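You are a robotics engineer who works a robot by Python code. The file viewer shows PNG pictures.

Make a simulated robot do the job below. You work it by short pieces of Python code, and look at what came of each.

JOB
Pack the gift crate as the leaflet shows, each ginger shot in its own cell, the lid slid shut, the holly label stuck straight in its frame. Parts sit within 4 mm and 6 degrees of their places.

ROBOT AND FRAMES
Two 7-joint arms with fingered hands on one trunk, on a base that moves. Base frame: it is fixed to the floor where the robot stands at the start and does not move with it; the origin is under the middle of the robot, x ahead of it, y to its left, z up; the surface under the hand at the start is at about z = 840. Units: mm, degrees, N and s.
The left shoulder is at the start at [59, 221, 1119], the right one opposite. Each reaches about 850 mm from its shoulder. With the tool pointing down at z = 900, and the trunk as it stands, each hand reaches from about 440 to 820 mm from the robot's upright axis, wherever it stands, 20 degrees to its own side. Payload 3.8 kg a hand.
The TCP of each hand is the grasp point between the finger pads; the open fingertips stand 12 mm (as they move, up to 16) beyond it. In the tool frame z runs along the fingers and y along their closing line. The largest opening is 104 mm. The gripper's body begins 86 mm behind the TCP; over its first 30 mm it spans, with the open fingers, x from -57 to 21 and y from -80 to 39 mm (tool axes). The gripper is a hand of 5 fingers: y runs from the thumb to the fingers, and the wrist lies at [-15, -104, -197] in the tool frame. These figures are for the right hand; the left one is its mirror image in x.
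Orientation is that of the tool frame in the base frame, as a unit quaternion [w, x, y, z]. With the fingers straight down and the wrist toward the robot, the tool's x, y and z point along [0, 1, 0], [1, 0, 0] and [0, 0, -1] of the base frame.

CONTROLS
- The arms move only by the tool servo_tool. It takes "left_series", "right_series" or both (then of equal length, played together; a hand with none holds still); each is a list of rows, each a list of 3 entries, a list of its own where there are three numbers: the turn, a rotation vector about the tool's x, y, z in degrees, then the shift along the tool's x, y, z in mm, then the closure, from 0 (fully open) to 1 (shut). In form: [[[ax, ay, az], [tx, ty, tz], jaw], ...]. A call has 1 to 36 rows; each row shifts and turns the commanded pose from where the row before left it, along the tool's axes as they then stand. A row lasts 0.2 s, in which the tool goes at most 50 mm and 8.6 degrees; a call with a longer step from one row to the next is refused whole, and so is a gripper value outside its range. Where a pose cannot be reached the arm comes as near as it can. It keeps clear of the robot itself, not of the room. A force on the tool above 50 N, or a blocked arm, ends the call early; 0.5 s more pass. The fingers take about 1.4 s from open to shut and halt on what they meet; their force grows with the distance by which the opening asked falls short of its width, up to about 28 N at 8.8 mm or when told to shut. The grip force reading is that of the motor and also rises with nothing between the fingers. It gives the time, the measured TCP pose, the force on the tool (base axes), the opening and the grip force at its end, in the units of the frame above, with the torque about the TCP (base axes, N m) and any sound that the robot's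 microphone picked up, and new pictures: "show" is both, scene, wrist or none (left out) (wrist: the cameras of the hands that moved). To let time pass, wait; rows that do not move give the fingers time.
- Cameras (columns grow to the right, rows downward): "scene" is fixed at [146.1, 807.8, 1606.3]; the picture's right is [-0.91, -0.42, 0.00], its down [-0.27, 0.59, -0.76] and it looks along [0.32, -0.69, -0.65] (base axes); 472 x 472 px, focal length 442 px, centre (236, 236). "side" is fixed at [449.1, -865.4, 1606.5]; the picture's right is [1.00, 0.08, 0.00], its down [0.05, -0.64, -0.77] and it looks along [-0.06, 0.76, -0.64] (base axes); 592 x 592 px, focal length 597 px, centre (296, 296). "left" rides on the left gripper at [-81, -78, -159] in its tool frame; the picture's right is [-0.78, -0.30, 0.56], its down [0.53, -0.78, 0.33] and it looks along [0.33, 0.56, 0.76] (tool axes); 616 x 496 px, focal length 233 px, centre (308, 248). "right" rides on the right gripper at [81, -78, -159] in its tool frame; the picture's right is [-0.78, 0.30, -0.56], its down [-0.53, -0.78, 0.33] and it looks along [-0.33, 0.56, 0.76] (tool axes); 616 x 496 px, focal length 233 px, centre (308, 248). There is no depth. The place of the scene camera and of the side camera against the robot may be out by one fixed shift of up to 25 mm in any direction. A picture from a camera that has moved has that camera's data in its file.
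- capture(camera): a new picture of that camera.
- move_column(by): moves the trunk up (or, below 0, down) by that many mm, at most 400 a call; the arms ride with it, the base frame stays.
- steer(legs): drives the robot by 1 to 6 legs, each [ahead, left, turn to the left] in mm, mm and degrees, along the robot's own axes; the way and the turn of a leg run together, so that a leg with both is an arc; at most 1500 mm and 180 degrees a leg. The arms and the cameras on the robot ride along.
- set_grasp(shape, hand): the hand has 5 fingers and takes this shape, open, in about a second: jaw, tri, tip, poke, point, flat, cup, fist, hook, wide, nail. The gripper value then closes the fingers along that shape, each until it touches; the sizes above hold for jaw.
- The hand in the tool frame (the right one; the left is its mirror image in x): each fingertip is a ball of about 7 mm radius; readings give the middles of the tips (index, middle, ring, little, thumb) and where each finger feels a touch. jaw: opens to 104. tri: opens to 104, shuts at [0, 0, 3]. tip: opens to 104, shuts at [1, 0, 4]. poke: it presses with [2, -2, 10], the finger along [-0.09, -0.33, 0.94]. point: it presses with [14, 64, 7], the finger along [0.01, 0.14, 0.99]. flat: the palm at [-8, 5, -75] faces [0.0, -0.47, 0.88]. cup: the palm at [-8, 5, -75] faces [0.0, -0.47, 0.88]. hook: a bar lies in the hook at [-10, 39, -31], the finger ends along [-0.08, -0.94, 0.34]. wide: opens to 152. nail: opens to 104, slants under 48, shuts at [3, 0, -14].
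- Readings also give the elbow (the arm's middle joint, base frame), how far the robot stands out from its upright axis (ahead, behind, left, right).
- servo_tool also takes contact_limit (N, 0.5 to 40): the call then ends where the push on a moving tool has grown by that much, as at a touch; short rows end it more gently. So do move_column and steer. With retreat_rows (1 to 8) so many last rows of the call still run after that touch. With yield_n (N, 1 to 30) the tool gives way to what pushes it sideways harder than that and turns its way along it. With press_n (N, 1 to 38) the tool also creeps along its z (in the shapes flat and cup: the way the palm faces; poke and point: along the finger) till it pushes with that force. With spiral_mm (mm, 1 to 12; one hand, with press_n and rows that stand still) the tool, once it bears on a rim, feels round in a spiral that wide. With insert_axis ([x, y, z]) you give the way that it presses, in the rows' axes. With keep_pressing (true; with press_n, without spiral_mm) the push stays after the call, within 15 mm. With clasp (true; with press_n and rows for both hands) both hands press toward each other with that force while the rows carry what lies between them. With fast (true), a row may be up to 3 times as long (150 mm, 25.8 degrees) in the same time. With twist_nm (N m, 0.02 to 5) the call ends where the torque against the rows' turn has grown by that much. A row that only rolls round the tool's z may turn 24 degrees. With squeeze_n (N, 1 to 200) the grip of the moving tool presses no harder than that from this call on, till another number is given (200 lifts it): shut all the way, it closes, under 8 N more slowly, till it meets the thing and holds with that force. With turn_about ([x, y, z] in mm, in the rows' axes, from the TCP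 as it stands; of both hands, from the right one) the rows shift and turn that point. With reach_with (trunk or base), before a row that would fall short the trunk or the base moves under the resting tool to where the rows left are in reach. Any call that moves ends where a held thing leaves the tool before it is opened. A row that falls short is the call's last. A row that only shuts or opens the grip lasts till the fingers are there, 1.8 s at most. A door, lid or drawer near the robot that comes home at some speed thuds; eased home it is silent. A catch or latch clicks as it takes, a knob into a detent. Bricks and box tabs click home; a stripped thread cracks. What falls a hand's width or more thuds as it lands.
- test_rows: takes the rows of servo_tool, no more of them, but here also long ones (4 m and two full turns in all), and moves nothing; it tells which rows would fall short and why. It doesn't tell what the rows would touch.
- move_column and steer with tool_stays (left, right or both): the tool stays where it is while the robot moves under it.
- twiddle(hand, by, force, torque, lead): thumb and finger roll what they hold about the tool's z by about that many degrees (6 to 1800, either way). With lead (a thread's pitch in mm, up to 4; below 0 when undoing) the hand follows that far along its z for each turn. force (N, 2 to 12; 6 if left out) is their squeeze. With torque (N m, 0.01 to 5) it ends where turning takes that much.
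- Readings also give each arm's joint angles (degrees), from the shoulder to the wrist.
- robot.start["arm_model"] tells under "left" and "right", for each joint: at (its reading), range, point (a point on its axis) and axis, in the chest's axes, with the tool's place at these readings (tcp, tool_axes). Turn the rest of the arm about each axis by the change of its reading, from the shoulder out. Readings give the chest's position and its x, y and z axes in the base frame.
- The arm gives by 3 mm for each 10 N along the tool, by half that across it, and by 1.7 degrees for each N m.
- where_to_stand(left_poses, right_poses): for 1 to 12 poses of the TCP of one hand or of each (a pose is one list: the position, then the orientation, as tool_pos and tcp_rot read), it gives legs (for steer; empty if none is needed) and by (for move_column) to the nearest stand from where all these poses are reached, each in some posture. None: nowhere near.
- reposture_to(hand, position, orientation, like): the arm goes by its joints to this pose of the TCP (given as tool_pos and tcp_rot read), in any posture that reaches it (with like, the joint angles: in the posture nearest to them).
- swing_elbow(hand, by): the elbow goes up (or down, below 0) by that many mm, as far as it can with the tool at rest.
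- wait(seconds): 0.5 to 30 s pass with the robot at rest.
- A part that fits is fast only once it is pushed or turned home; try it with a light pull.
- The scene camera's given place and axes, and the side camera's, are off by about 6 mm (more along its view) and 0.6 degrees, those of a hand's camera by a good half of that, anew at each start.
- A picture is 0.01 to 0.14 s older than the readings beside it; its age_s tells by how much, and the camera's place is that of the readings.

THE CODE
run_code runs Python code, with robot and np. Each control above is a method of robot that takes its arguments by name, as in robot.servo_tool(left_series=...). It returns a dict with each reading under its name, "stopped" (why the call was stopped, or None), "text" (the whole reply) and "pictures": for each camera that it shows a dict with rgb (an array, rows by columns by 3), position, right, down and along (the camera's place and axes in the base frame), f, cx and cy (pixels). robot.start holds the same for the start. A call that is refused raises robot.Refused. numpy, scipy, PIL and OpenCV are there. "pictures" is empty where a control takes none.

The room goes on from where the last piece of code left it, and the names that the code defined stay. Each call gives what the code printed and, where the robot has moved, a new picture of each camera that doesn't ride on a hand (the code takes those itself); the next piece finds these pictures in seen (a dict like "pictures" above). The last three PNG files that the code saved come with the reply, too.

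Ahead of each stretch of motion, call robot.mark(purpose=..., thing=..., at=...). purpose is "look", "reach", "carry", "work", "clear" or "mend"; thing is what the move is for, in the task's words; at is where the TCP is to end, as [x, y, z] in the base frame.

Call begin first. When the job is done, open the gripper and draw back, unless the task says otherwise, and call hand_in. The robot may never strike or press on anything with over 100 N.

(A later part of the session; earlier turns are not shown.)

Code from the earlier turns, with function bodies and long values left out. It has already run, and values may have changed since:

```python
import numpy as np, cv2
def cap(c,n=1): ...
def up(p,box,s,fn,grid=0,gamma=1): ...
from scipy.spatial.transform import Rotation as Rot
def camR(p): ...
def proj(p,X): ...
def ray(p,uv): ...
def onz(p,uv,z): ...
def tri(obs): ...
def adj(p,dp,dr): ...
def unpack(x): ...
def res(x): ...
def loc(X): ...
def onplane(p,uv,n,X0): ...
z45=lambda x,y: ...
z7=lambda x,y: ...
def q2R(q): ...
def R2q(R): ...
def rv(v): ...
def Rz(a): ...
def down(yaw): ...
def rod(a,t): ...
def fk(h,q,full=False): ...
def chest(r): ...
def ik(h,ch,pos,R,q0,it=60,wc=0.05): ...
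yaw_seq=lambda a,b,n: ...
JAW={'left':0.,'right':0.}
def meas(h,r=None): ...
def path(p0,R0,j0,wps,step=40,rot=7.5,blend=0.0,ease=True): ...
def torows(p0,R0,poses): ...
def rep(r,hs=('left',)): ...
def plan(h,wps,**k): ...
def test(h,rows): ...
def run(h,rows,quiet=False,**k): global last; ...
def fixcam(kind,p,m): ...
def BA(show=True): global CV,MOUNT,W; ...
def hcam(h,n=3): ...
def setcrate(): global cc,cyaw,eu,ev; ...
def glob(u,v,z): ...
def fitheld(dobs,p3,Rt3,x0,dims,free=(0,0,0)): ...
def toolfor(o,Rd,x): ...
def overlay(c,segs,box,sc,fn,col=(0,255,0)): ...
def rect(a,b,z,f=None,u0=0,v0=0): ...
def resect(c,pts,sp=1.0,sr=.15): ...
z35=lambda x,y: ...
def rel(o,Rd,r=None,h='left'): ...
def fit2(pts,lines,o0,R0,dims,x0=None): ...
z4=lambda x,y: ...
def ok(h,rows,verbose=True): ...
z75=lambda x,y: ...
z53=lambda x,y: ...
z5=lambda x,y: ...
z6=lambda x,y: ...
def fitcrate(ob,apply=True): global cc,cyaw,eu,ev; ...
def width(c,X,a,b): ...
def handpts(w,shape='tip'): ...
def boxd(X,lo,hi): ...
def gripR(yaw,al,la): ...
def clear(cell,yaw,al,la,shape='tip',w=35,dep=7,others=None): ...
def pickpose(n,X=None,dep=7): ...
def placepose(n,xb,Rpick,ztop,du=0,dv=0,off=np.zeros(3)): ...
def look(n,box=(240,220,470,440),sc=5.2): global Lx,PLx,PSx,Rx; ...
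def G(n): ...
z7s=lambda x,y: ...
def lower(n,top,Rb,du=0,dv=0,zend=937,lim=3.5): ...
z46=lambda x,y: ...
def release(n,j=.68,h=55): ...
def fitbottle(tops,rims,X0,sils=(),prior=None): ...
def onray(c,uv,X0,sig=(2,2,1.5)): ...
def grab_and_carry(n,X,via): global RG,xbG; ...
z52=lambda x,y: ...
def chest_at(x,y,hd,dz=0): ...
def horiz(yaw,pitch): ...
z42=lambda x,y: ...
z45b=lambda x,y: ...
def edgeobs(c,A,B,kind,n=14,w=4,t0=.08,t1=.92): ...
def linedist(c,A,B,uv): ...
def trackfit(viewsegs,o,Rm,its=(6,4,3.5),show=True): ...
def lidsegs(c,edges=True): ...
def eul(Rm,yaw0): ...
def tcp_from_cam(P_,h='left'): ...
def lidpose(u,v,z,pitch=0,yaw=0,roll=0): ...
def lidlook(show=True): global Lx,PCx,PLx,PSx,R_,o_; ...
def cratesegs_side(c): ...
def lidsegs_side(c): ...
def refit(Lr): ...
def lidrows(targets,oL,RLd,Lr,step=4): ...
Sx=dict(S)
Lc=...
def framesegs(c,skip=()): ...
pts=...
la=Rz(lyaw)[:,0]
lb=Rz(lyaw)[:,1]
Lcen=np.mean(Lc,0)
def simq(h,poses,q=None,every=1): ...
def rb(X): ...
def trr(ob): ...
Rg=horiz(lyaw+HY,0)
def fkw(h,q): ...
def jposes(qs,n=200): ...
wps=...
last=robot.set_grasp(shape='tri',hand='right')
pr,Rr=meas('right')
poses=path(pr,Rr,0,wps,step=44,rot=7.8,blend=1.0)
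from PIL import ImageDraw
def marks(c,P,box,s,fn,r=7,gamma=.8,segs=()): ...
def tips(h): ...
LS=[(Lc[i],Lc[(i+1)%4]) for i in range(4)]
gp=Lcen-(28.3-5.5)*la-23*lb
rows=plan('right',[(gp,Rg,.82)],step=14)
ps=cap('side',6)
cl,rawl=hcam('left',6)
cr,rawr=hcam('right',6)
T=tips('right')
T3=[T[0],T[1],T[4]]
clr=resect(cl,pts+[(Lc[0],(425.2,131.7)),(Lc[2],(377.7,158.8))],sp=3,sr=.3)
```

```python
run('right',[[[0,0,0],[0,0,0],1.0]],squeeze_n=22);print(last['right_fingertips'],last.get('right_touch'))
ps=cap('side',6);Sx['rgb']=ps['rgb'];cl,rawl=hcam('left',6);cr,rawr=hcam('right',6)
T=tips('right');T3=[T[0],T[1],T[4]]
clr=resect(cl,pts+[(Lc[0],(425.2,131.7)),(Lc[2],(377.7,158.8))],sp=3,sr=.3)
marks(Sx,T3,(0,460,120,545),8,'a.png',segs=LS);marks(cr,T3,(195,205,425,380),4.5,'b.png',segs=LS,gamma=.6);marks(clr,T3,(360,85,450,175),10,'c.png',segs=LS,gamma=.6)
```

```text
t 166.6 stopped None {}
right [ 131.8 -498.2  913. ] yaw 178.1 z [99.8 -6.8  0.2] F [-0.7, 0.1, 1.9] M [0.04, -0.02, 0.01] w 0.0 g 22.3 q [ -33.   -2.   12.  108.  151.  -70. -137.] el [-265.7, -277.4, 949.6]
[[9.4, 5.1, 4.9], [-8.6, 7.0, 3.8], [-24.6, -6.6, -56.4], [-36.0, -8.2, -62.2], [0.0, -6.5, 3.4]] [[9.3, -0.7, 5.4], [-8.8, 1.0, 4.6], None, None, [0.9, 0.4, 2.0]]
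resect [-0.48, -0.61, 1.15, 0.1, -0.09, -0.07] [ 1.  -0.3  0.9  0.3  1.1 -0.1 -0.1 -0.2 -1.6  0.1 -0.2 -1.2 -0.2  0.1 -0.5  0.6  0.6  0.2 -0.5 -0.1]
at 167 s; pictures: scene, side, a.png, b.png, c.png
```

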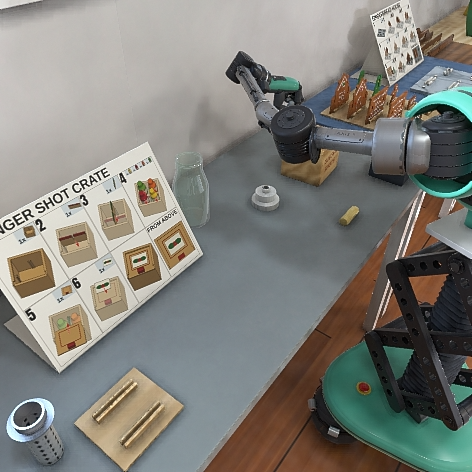

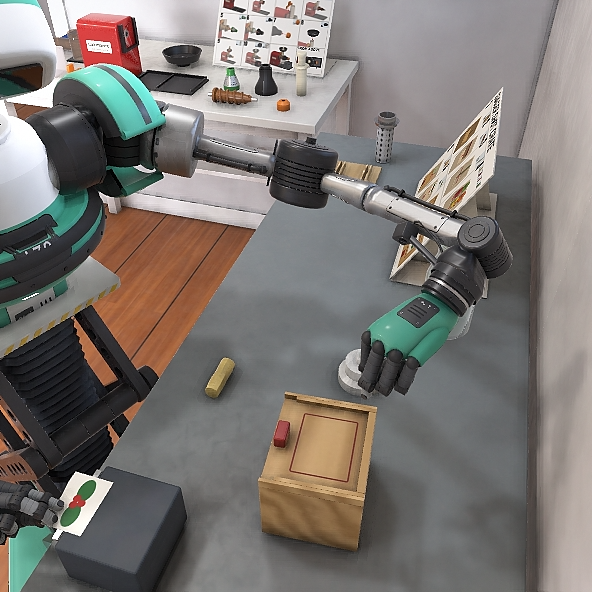

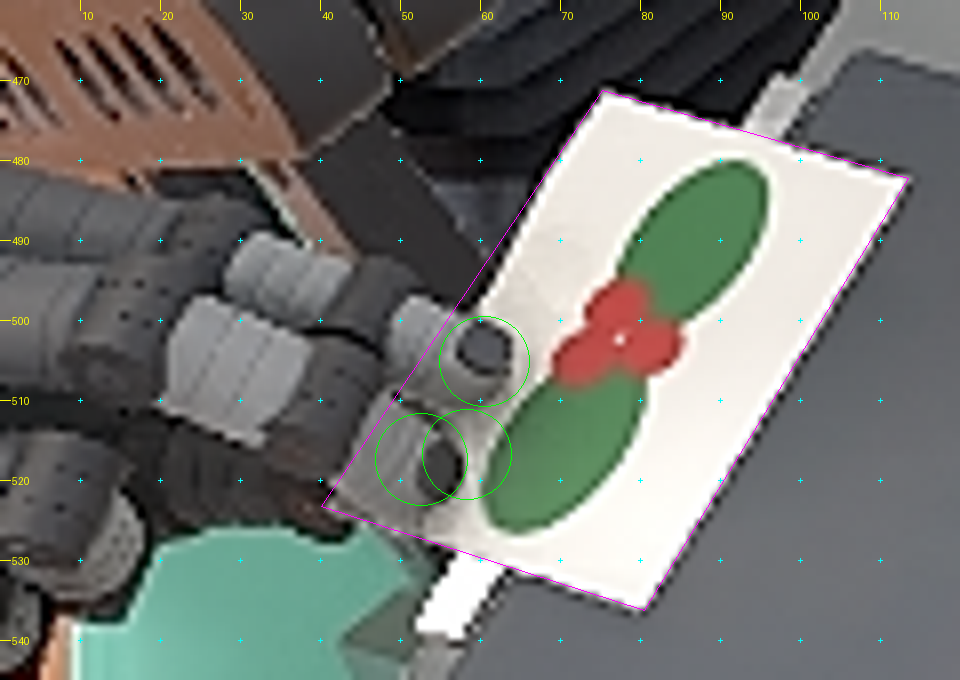

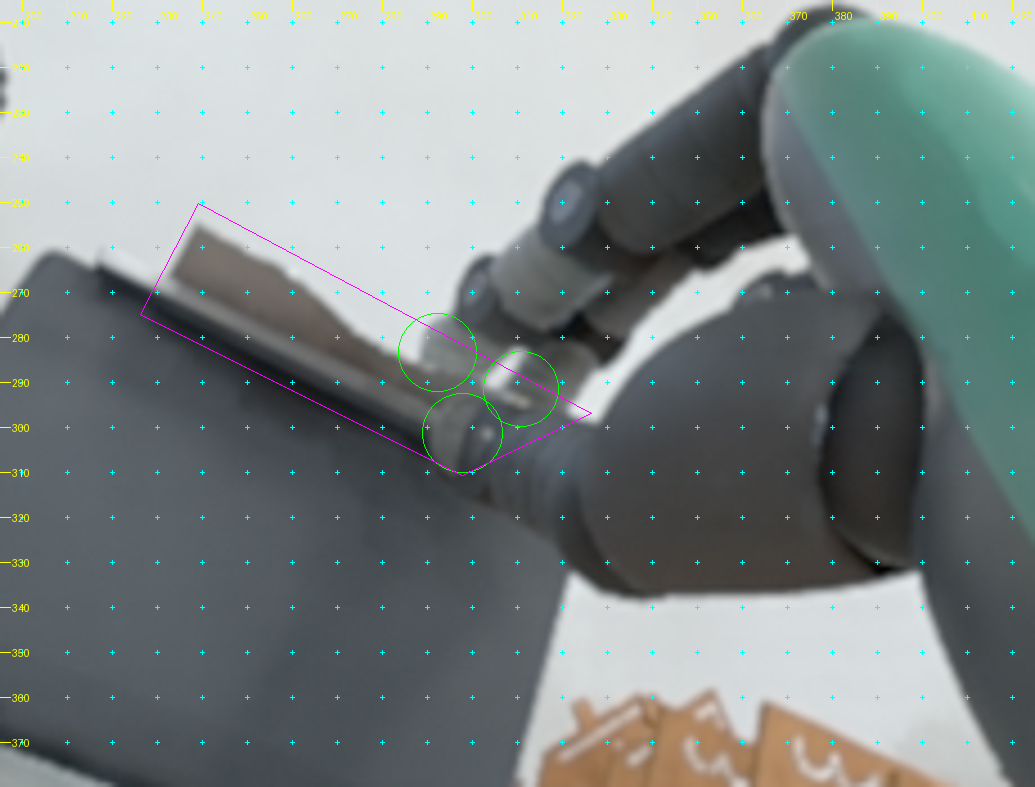

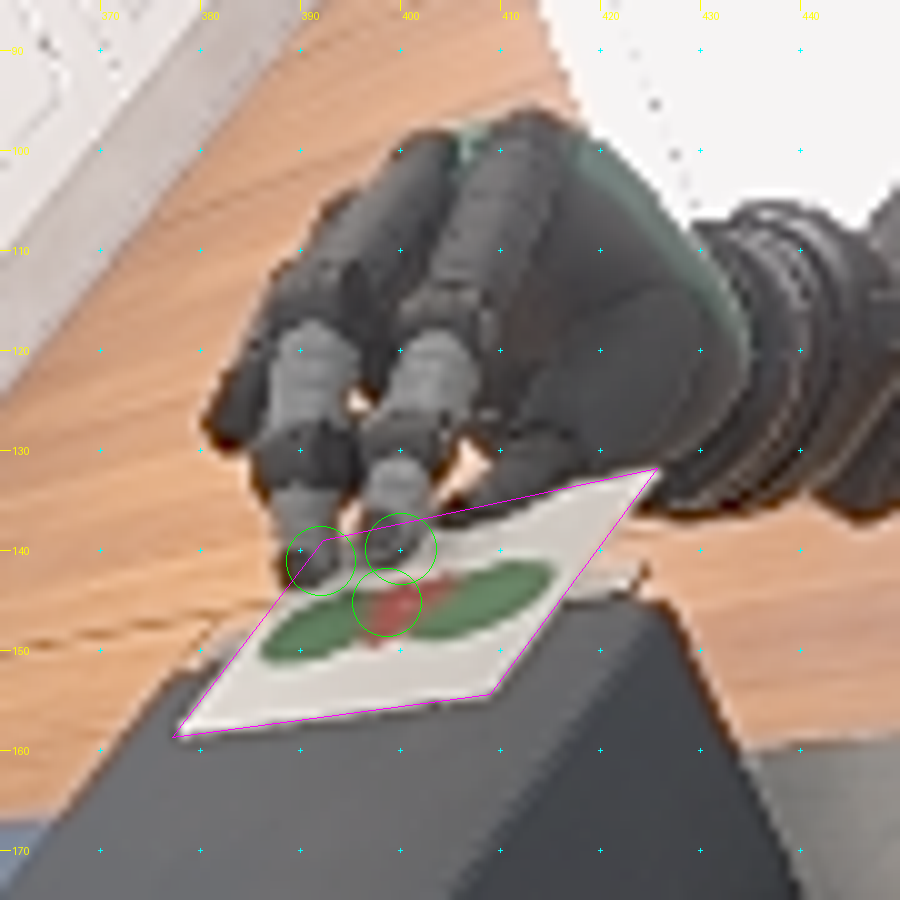

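```python
pr,Rr=meas('right');p0r=pr.copy();R0r=Rr.copy()
def pit(th,R=None): return Rot.from_rotvec(np.radians(th)*lb).as_matrix()@(R0r if R is None else R)
wp=[(p0r+1.0*la+[0,0,7],pit(8),1),(p0r+3.5*la+[0,0,16],pit(16),1),(p0r+7*la+[0,0,27],pit(23),1),(p0r+8*la+[0,0,42],pit(27),1),(p0r+10*la+[0,0,70],pit(30),1)]
poses=path(pr,Rr,1,wp,step=9,rot=5,blend=.4);rows=torows(pr,Rr,poses)
if ok('right',rows):
    robot.mark(purpose='work',thing='holly label',at=wp[-1][0].round().tolist())
    run('right',rows,contact_limit=10);print(last['right_fingertips'],last.get('right_touch'))
ps=cap('side',6);Sx['rgb']=ps['rgb'];cl,rawl=hcam('left',6);cr,rawr=hcam('right',6)
clr=resect(cl,pts,sp=3,sr=.3)
up(Sx,(0,420,200,592),5,'a.png',grid=20,gamma=.8);up(cr,(185,205,425,400),4.5,'b.png',gamma=.6,grid=20);up(cl,(335,50,485,200),7,'c.png',grid=10,gamma=.7)
```

```text
11 every row is in reach
t 167.9 stopped stopped in row 4 (right hand): the force on the tool changed by as much as was asked; the commanded pose now lies on the row's line, as far along as the tool got {}
right [ 134.  -498.8  919.5] yaw -13.9 z [ 98.5  -6.  -16.4] F [-0.2, -1.2, -0.6] M [0.01, -0.01, 0.01] w 0.0 g 22.2 q [ -39.    1.   12.  117.  147.  -59. -131.] el [-290.4, -275.5, 968.7]
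[[6.8, -0.8, 2.1], [-8.9, 6.4, 5.3], [-24.5, -5.2, -65.4], [-37.2, -6.9, -70.8], [-2.9, -1.1, 0.9]] [[4.6, 1.4, 6.6], [-8.8, 2.7, 3.3], None, None, [-4.5, 1.3, 3.0]]
resect [-0.61, -0.77, 1.39, 0.11, -0.09, -0.12] [ 1.  -0.3  0.8  0.3  1.1 -0.1 -0.1 -0.1 -1.7  0.1 -0.1 -1.1 -0.3  0.1 -0.5  0.6]
at 168 s; pictures: scene, side, a.png, b.png, c.png
```

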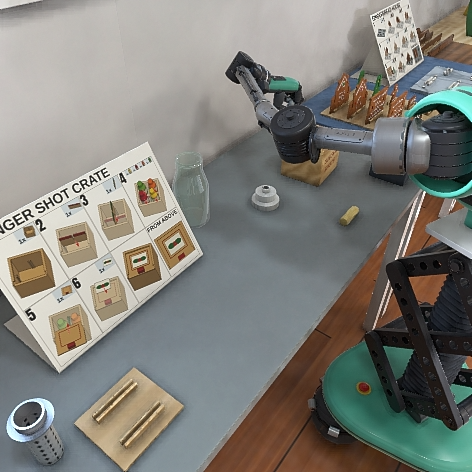

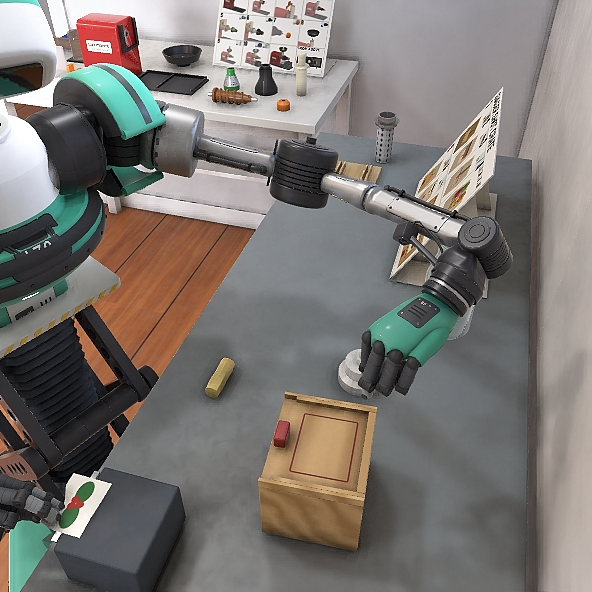

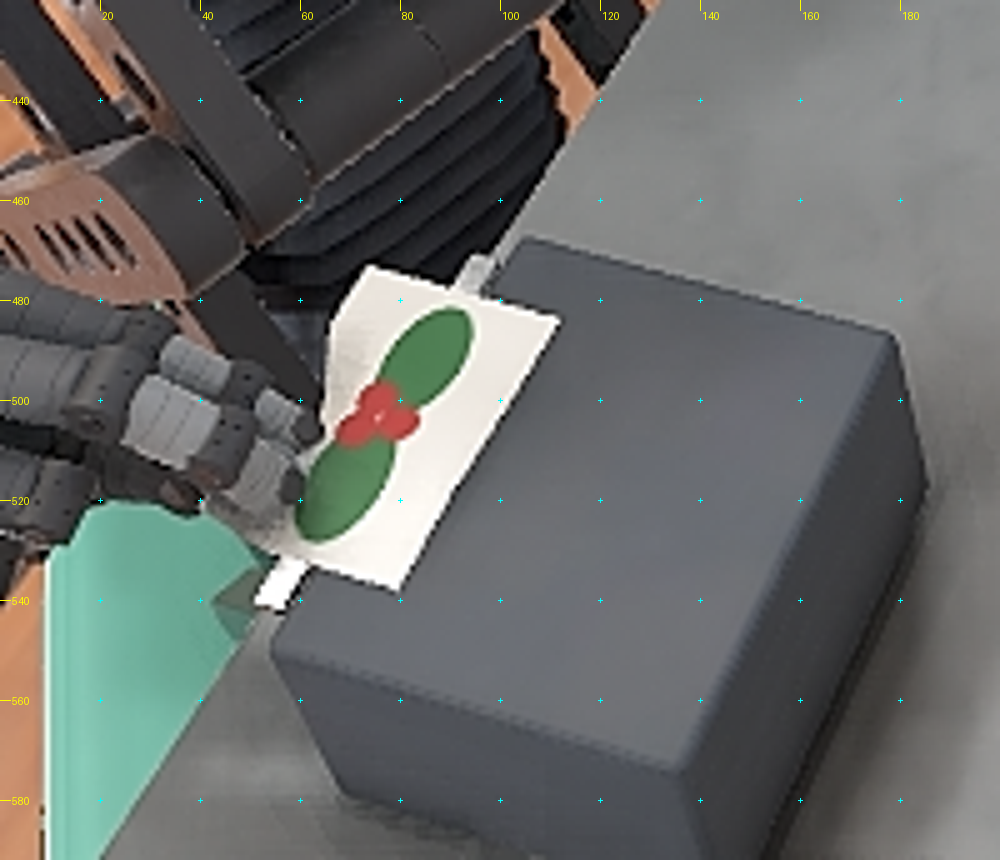

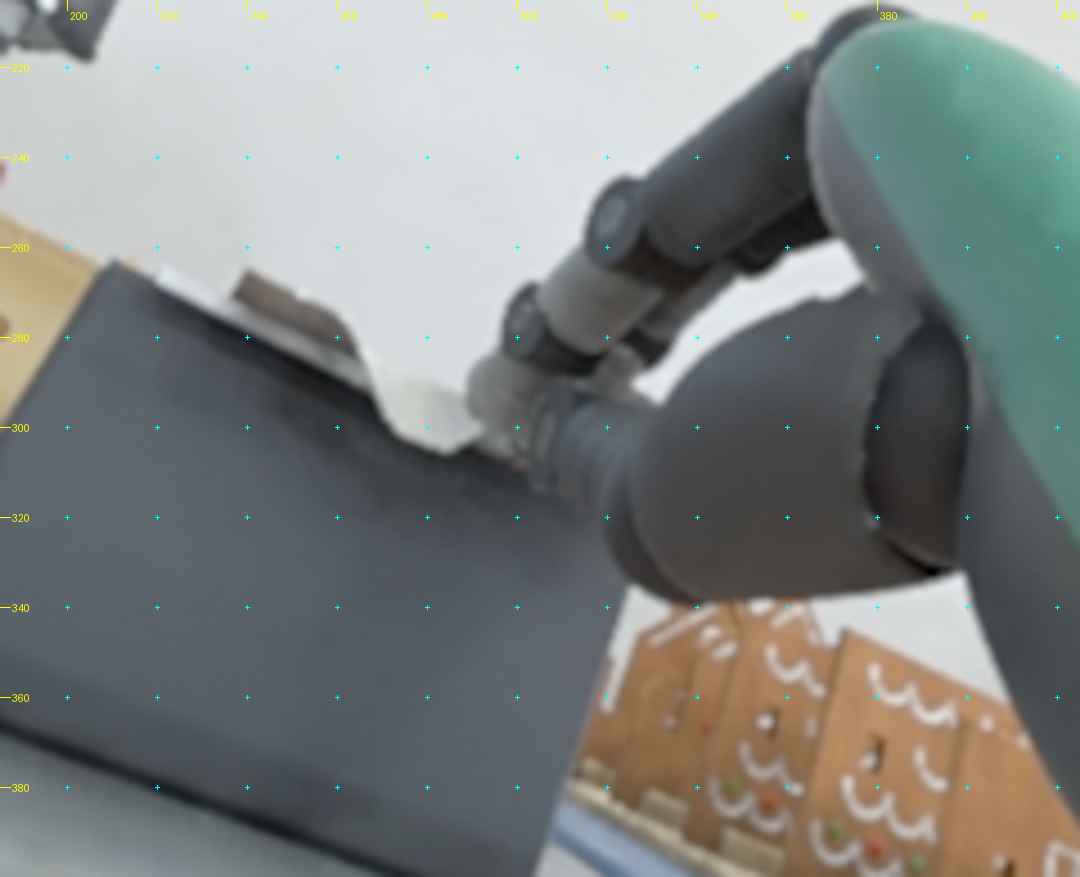

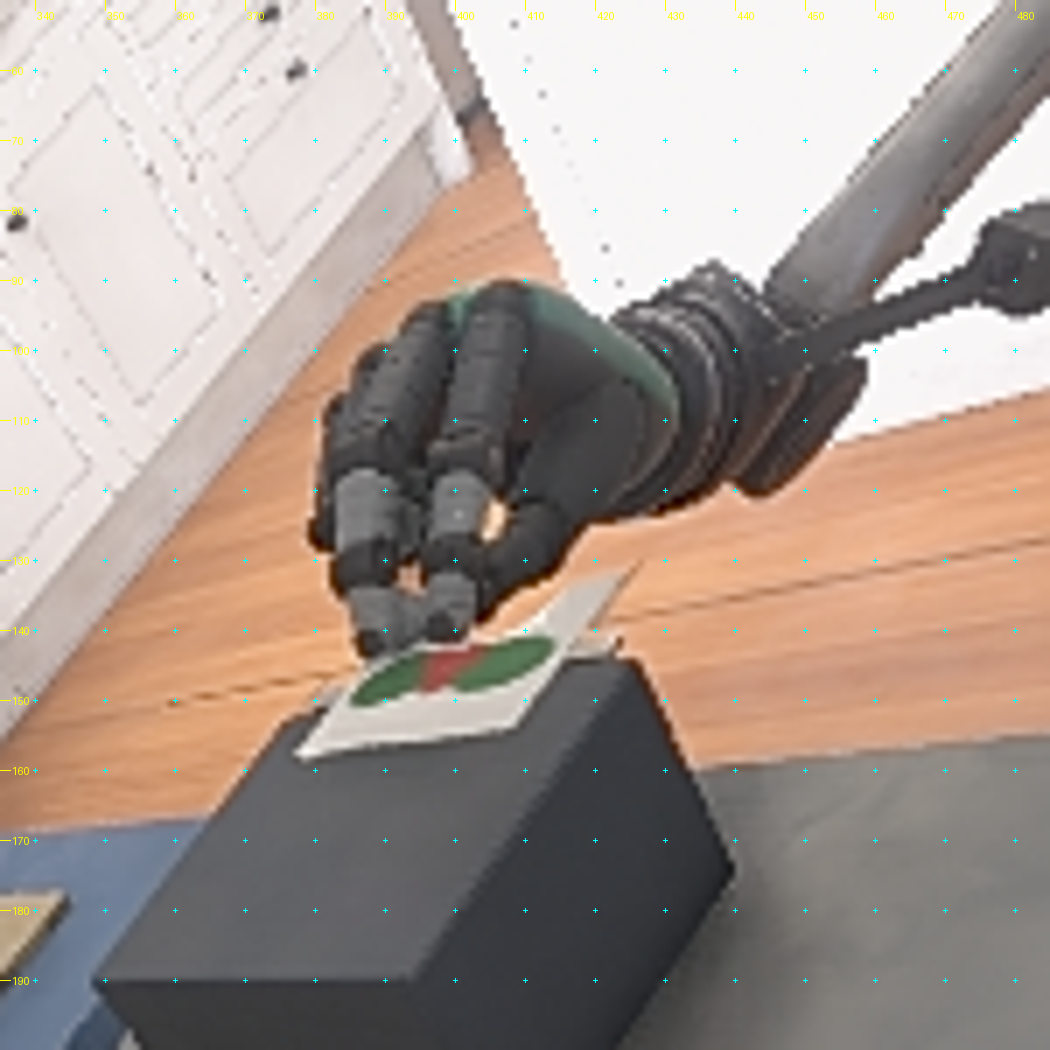

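```python
print(last['text'])
ps=cap('side',12);Sx['rgb']=ps['rgb'];cl,rawl=hcam('left',12);cr,rawr=hcam('right',12)
up(Sx,(25,460,120,550),11,'a.png',grid=10,gamma=.7);up(cr,(225,250,345,335),9,'b.png',gamma=.55,grid=10);up(cl,(370,110,440,165),14,'c.png',grid=10,gamma=.6)
```

```text
time_s: 167.9
left_tool_pos: [511.6, -367.0, 1029.2]
left_tcp_rot: [0.162, 0.91, -0.376, -0.066]
left_wrist_force: [0.1, -0.7, -0.1]
left_moment: [-0.01, -0.01, 0.01]
left_width: 0.0
left_grasp_force: 0.0
left_shape: poke
left_fingertips: [[-2.0, 0.9, 2.8], [8.5, -2.8, -46.7], [25.1, -6.9, -54.8], [37.9, -7.8, -62.3], [-6.0, -2.7, -41.1]]
left_joint angles: [80.4, 34.2, -62.1, 52.7, 125.4, -90.7, -81.5]
left_elbow: [400.6, -32.3, 1149.0]
right_tool_pos: [134.0, -498.8, 919.5]
right_tcp_rot: [0.464, 0.563, 0.514, 0.45]
right_wrist_force: [-0.2, -1.2, -0.6]
right_moment: [0.01, -0.01, 0.01]
right_width: 0.0
right_grasp_force: 22.2
right_shape: tri
right_fingertips: [[6.8, -0.8, 2.1], [-8.9, 6.4, 5.3], [-24.5, -5.2, -65.4], [-37.2, -6.9, -70.8], [-2.9, -1.1, 0.9]]
right_touch: [[4.6, 1.4, 6.6], [-8.8, 2.7, 3.3], -, -, [-4.5, 1.3, 3.0]]
right_joint angles: [-38.8, 1.1, 11.9, 117.0, 146.8, -58.7, -131.0]
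right_elbow: [-290.4, -275.5, 968.7]
right joints allow a turn about the tool's z of: [100.0, -110.0]
trunk travel left (down, up): [-272.0, 184.0]
robot x, y, heading: [-38.9, -166.8, -34.7]
stands out: [660.0, 376.0, 435.0, 358.0]
chest position: [-42.0, -165.6, 1201.6]
chest axes: [[0.8189, -0.567, -0.0896], [0.5692, 0.8222, -0.0004], [0.0739, -0.0507, 0.996]]
stopped in row 4 (right hand): the force on the tool changed by as much as was asked; the commanded pose now lies on the row's line, as far along as the tool got
at 168 s; pictures: a.png, b.png, c.png
```

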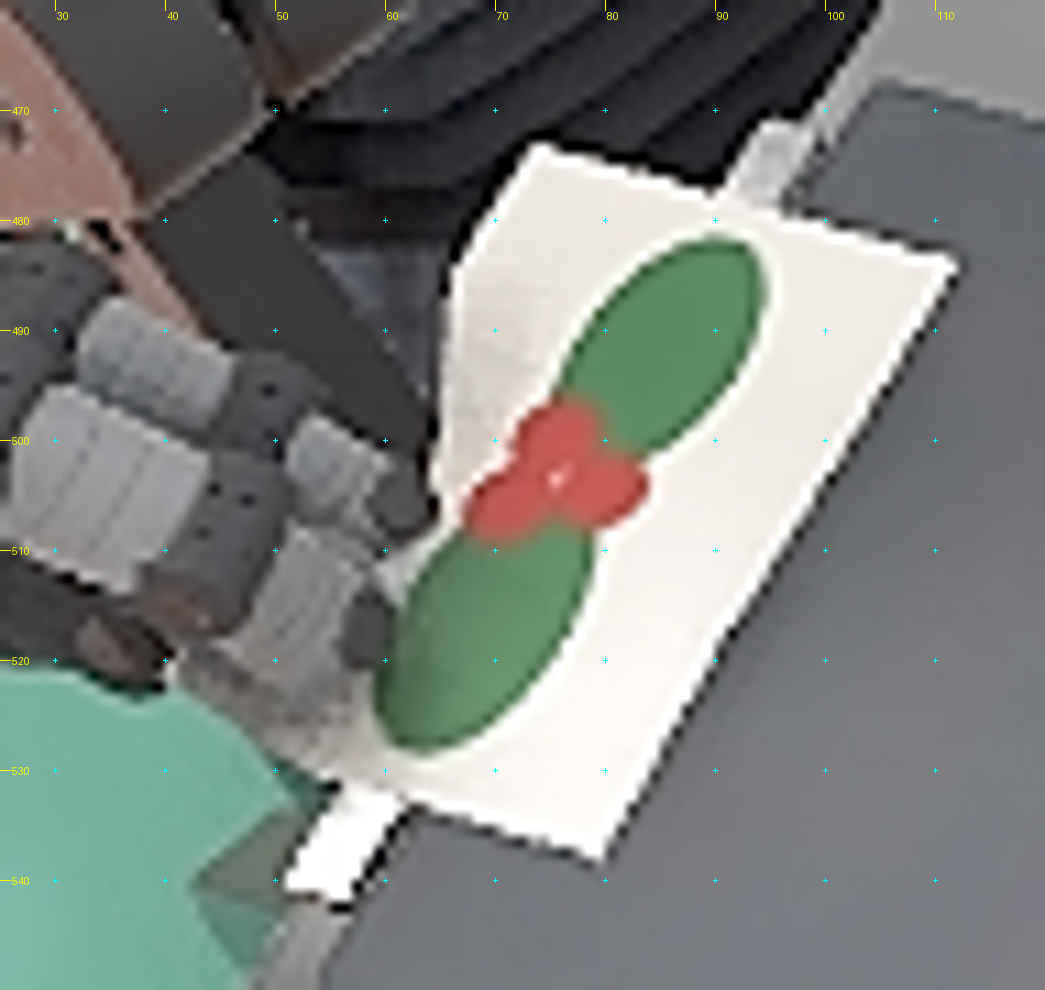

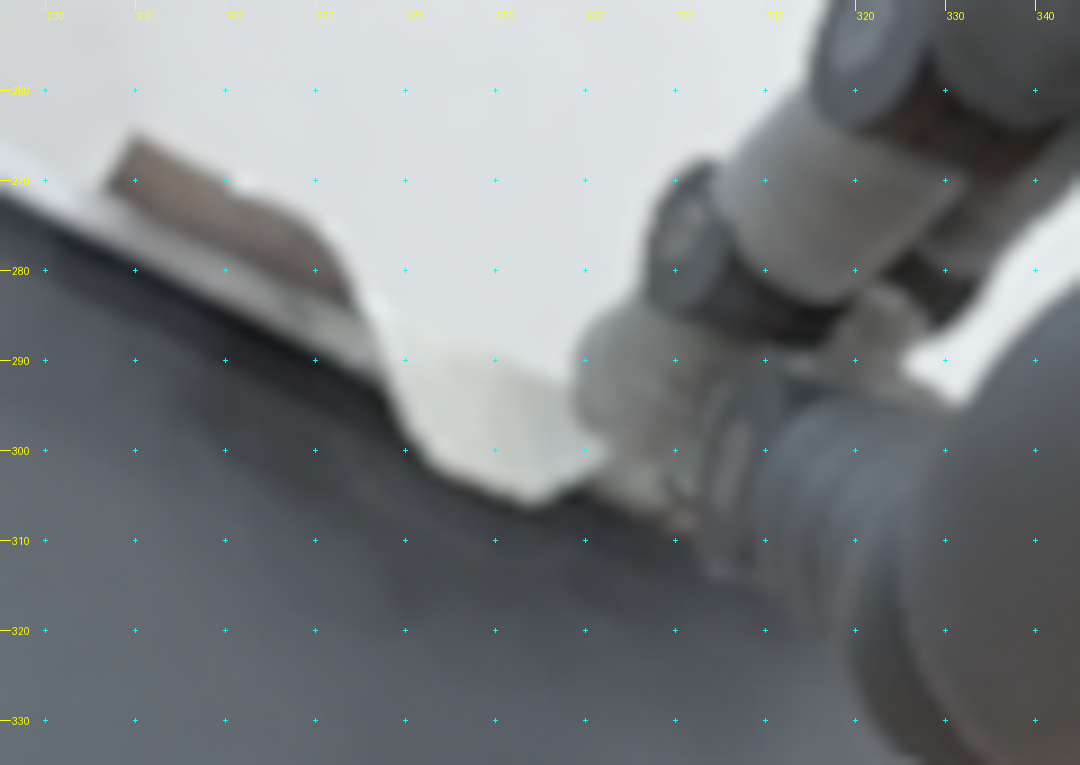

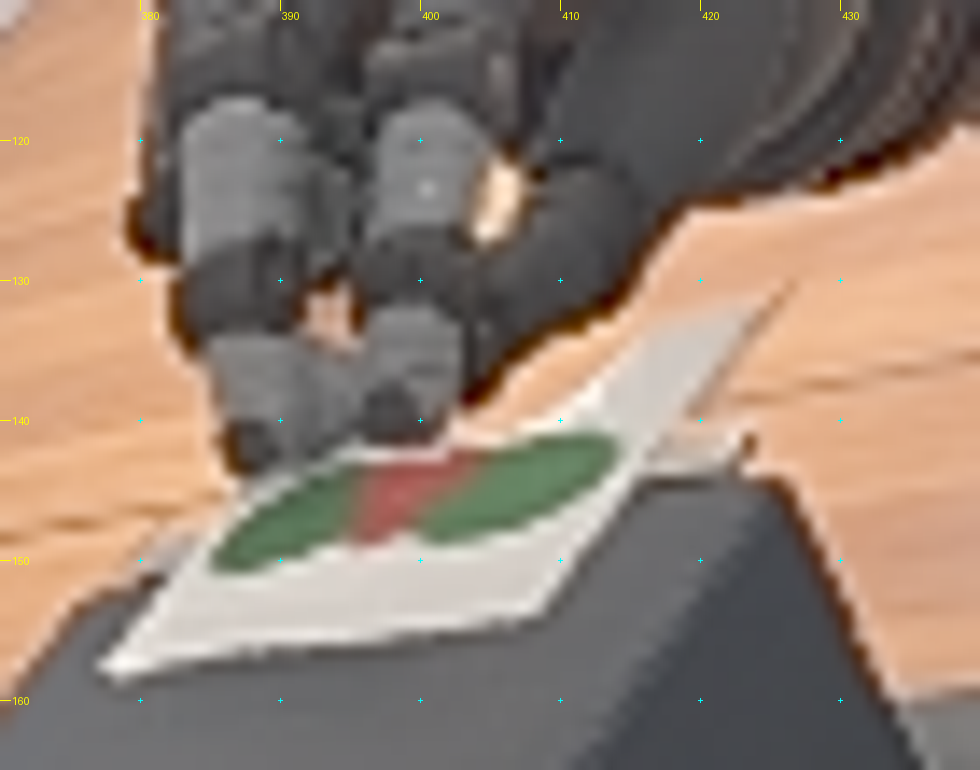

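```python
robot.mark(purpose='mend',thing='holly label',at=meas('right')[0].round().tolist())
run('right',[[[0,0,0],[0,0,0],.7]]);print(last['right_fingertips'],last.get('right_touch'))
def looks(n=8):
    global ps,cl,cr,rawl,rawr
    ps=cap('side',n);Sx['rgb']=ps['rgb'];cl,rawl=hcam('left',n);cr,rawr=hcam('right',n)
looks()
up(Sx,(15,455,125,555),10,'a.png',grid=10,gamma=.7);up(cr,(205,230,365,345),6.5,'b.png',gamma=.55,grid=10);up(cl,(365,100,445,170),13,'c.png',grid=10,gamma=.6)
```

```text
t 170.2 stopped None {}
right [ 133.8 -499.3  919.3] yaw -13.7 z [ 98.5  -6.1 -16.2] F [-0.4, 0.2, 0.2] M [0.01, 0.02, 0.0] w 30.7 g 0.1 q [ -39.    1.   12.  117.  147.  -59. -131.] el [-290.4, -275.5, 968.7]
[[9.4, 22.3, 4.2], [-9.1, 23.1, 4.2], [-25.2, -6.1, -56.3], [-36.7, -7.4, -62.2], [0.3, -24.5, 2.9]] [[5.0, 24.1, 6.6], None, None, None, None]
at 170 s; pictures: scene, side, a.png, b.png, c.png
```

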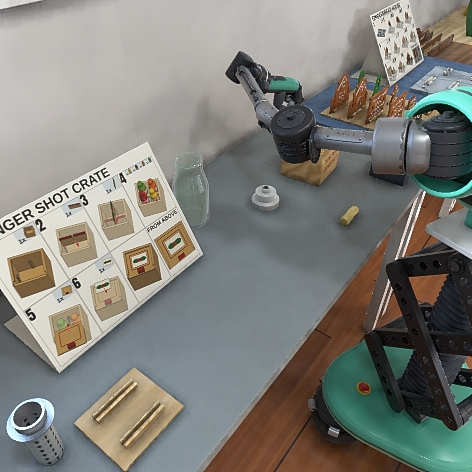

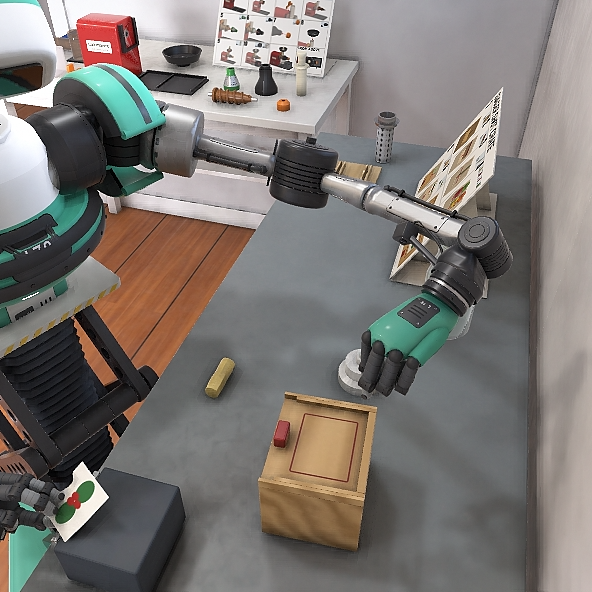

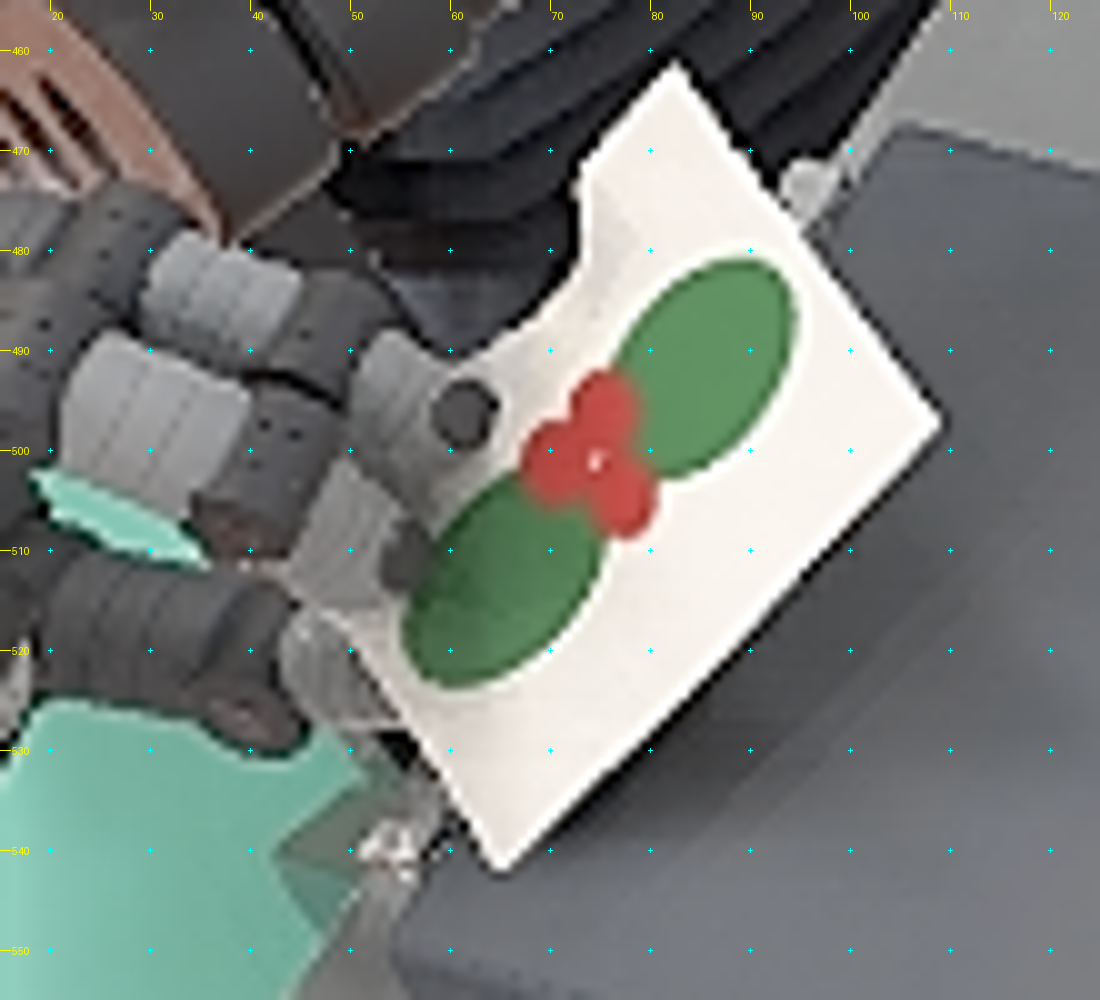

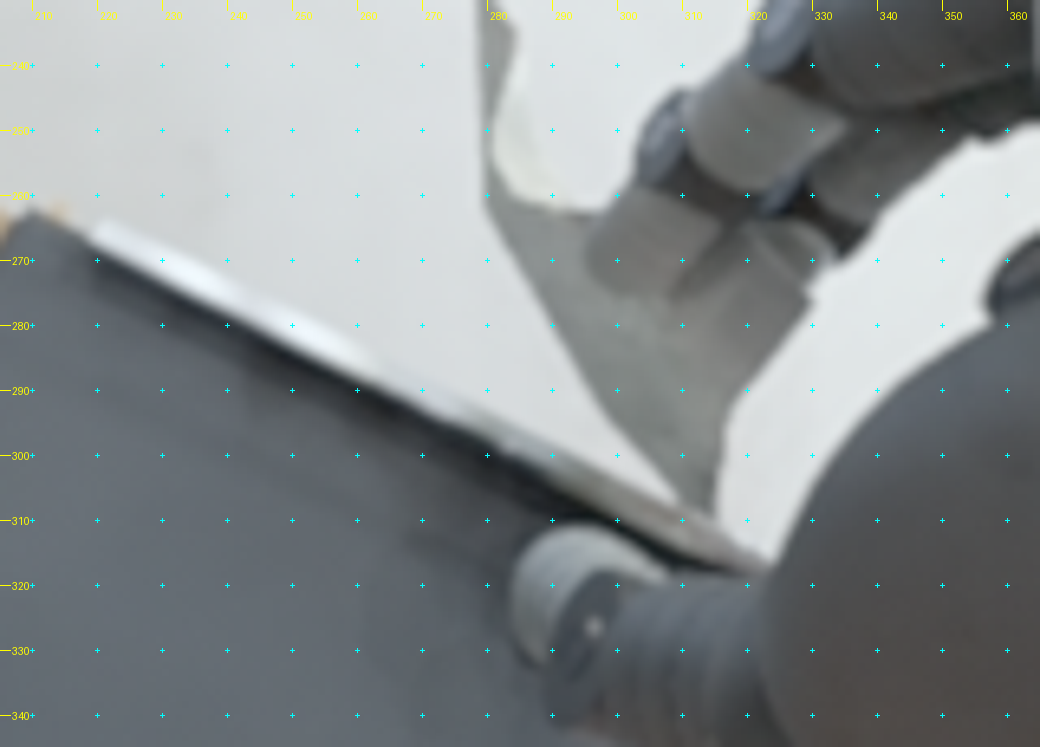

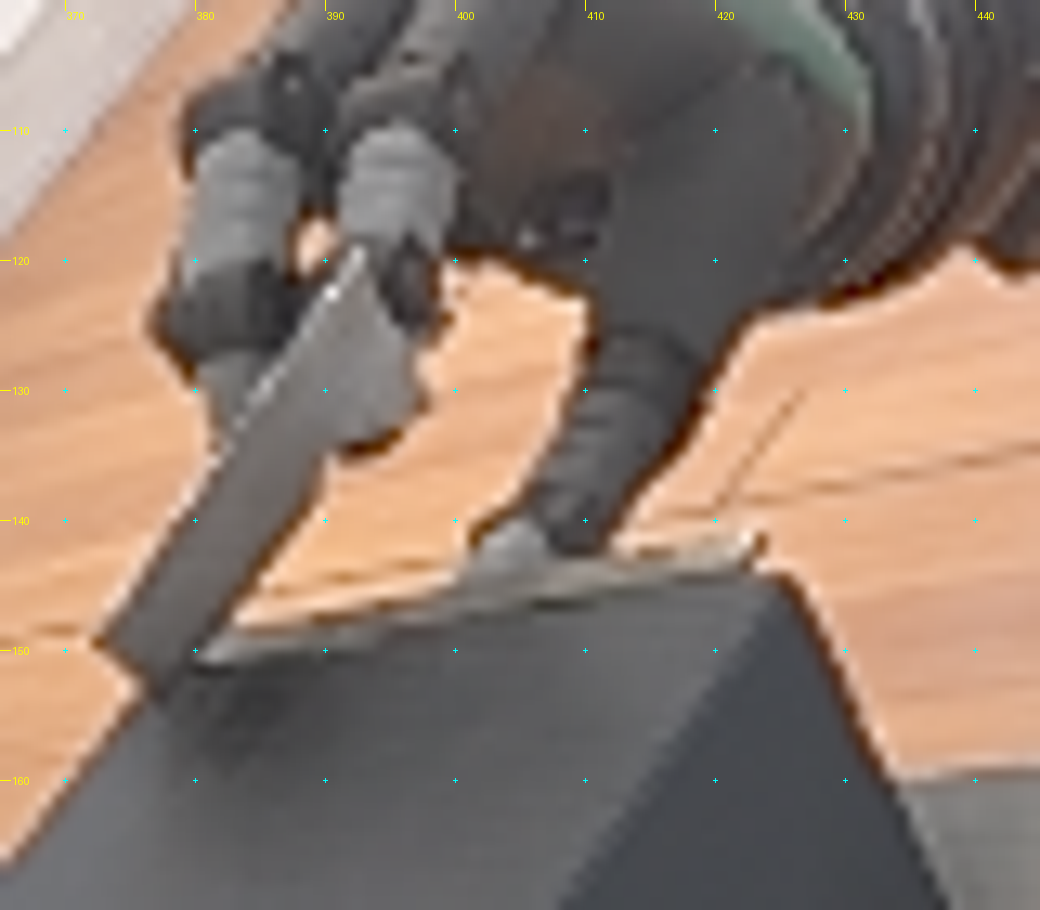

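```python
clr=resect(cl,pts,sp=3,sr=.3)
up(cr,(235,190,365,325),8,'b.png',gamma=.55,grid=10)
SC={'NL':(82.5,461),'FL':(109.2,497),'FR':(65,542.7),'NR':(42.5,512)}
for n,uv in SC.items():
    print(n)
    for z in (915,925,935,945,955,965): 
        X=onz(Sx,uv,z);print('  ',X.round(),proj(clr,X).round(1),proj(cr,X).round(1))
T=tips('right');marks(Sx,[T[0],T[1],T[4]],(35,470,95,535),16,'a.png',gamma=.7);marks(cr,[T[0],T[1],T[4]],(270,240,345,325),12,'c.png',gamma=.5)
```

```text
resect [-0.52, -0.61, 1.22, 0.11, -0.1, -0.12] [ 1.  -0.3  0.9  0.3  1.1 -0.1 -0.1 -0.1 -1.6  0.1 -0.2 -1.1 -0.3  0.1 -0.5  0.6]
NL
   [ 140. -422.  915.] [435.5 130.5] [210.8 250. ]
   [ 145. -429.  925.] [428.8 128.8] [225.  244.2]
   [ 149. -435.  935.] [422.1 127.1] [237.6 239. ]
   [ 154. -442.  945.] [415.3 125.3] [248.8 234.5]
   [ 159. -448.  955.] [408.4 123.5] [258.8 230.4]
   [ 164. -455.  965.] [401.6 121.8] [267.7 226.8]
FL
   [ 193. -471.  915.] [399.1 158.3] [246.4 286. ]
   [ 197. -477.  925.] [393.1 156.3] [254.8 279.7]
   [ 201. -483.  935.] [387.1 154.4] [262.6 273.9]
   [ 205. -488.  945.] [381.  152.4] [269.7 268.6]
   [ 209. -494.  955.] [374.9 150.4] [276.3 263.7]
   [ 213. -500.  965.] [368.7 148.4] [282.5 259.1]
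FR
   [ 160. -534.  915.] [377.3 155.1] [315.9 315.7]
   [ 165. -539.  925.] [372.2 153.4] [320.4 307.7]
   [ 169. -544.  935.] [367.1 151.7] [324.6 300.4]
   [ 173. -549.  945.] [362. 150.] [328.5 293.6]
   [ 178. -554.  955.] [356.8 148.3] [332.  287.4]
   [ 182. -559.  965.] [351.5 146.5] [335.3 281.6]
NR
   [ 117. -498.  915.] [400.3 136.1] [313.5 299.5]
   [ 122. -504.  925.] [394.9 134.5] [319.5 290.5]
   [ 127. -509.  935.] [389.4 133. ] [324.8 282.5]
   [ 132. -515.  945.] [383.9 131.4] [329.5 275.4]
   [ 137. -520.  955.] [378.3 129.8] [333.8 268.9]
   [ 143. -525.  965.] [372.7 128.2] [337.7 263. ]
at 170 s; pictures: b.png, a.png, c.png
```

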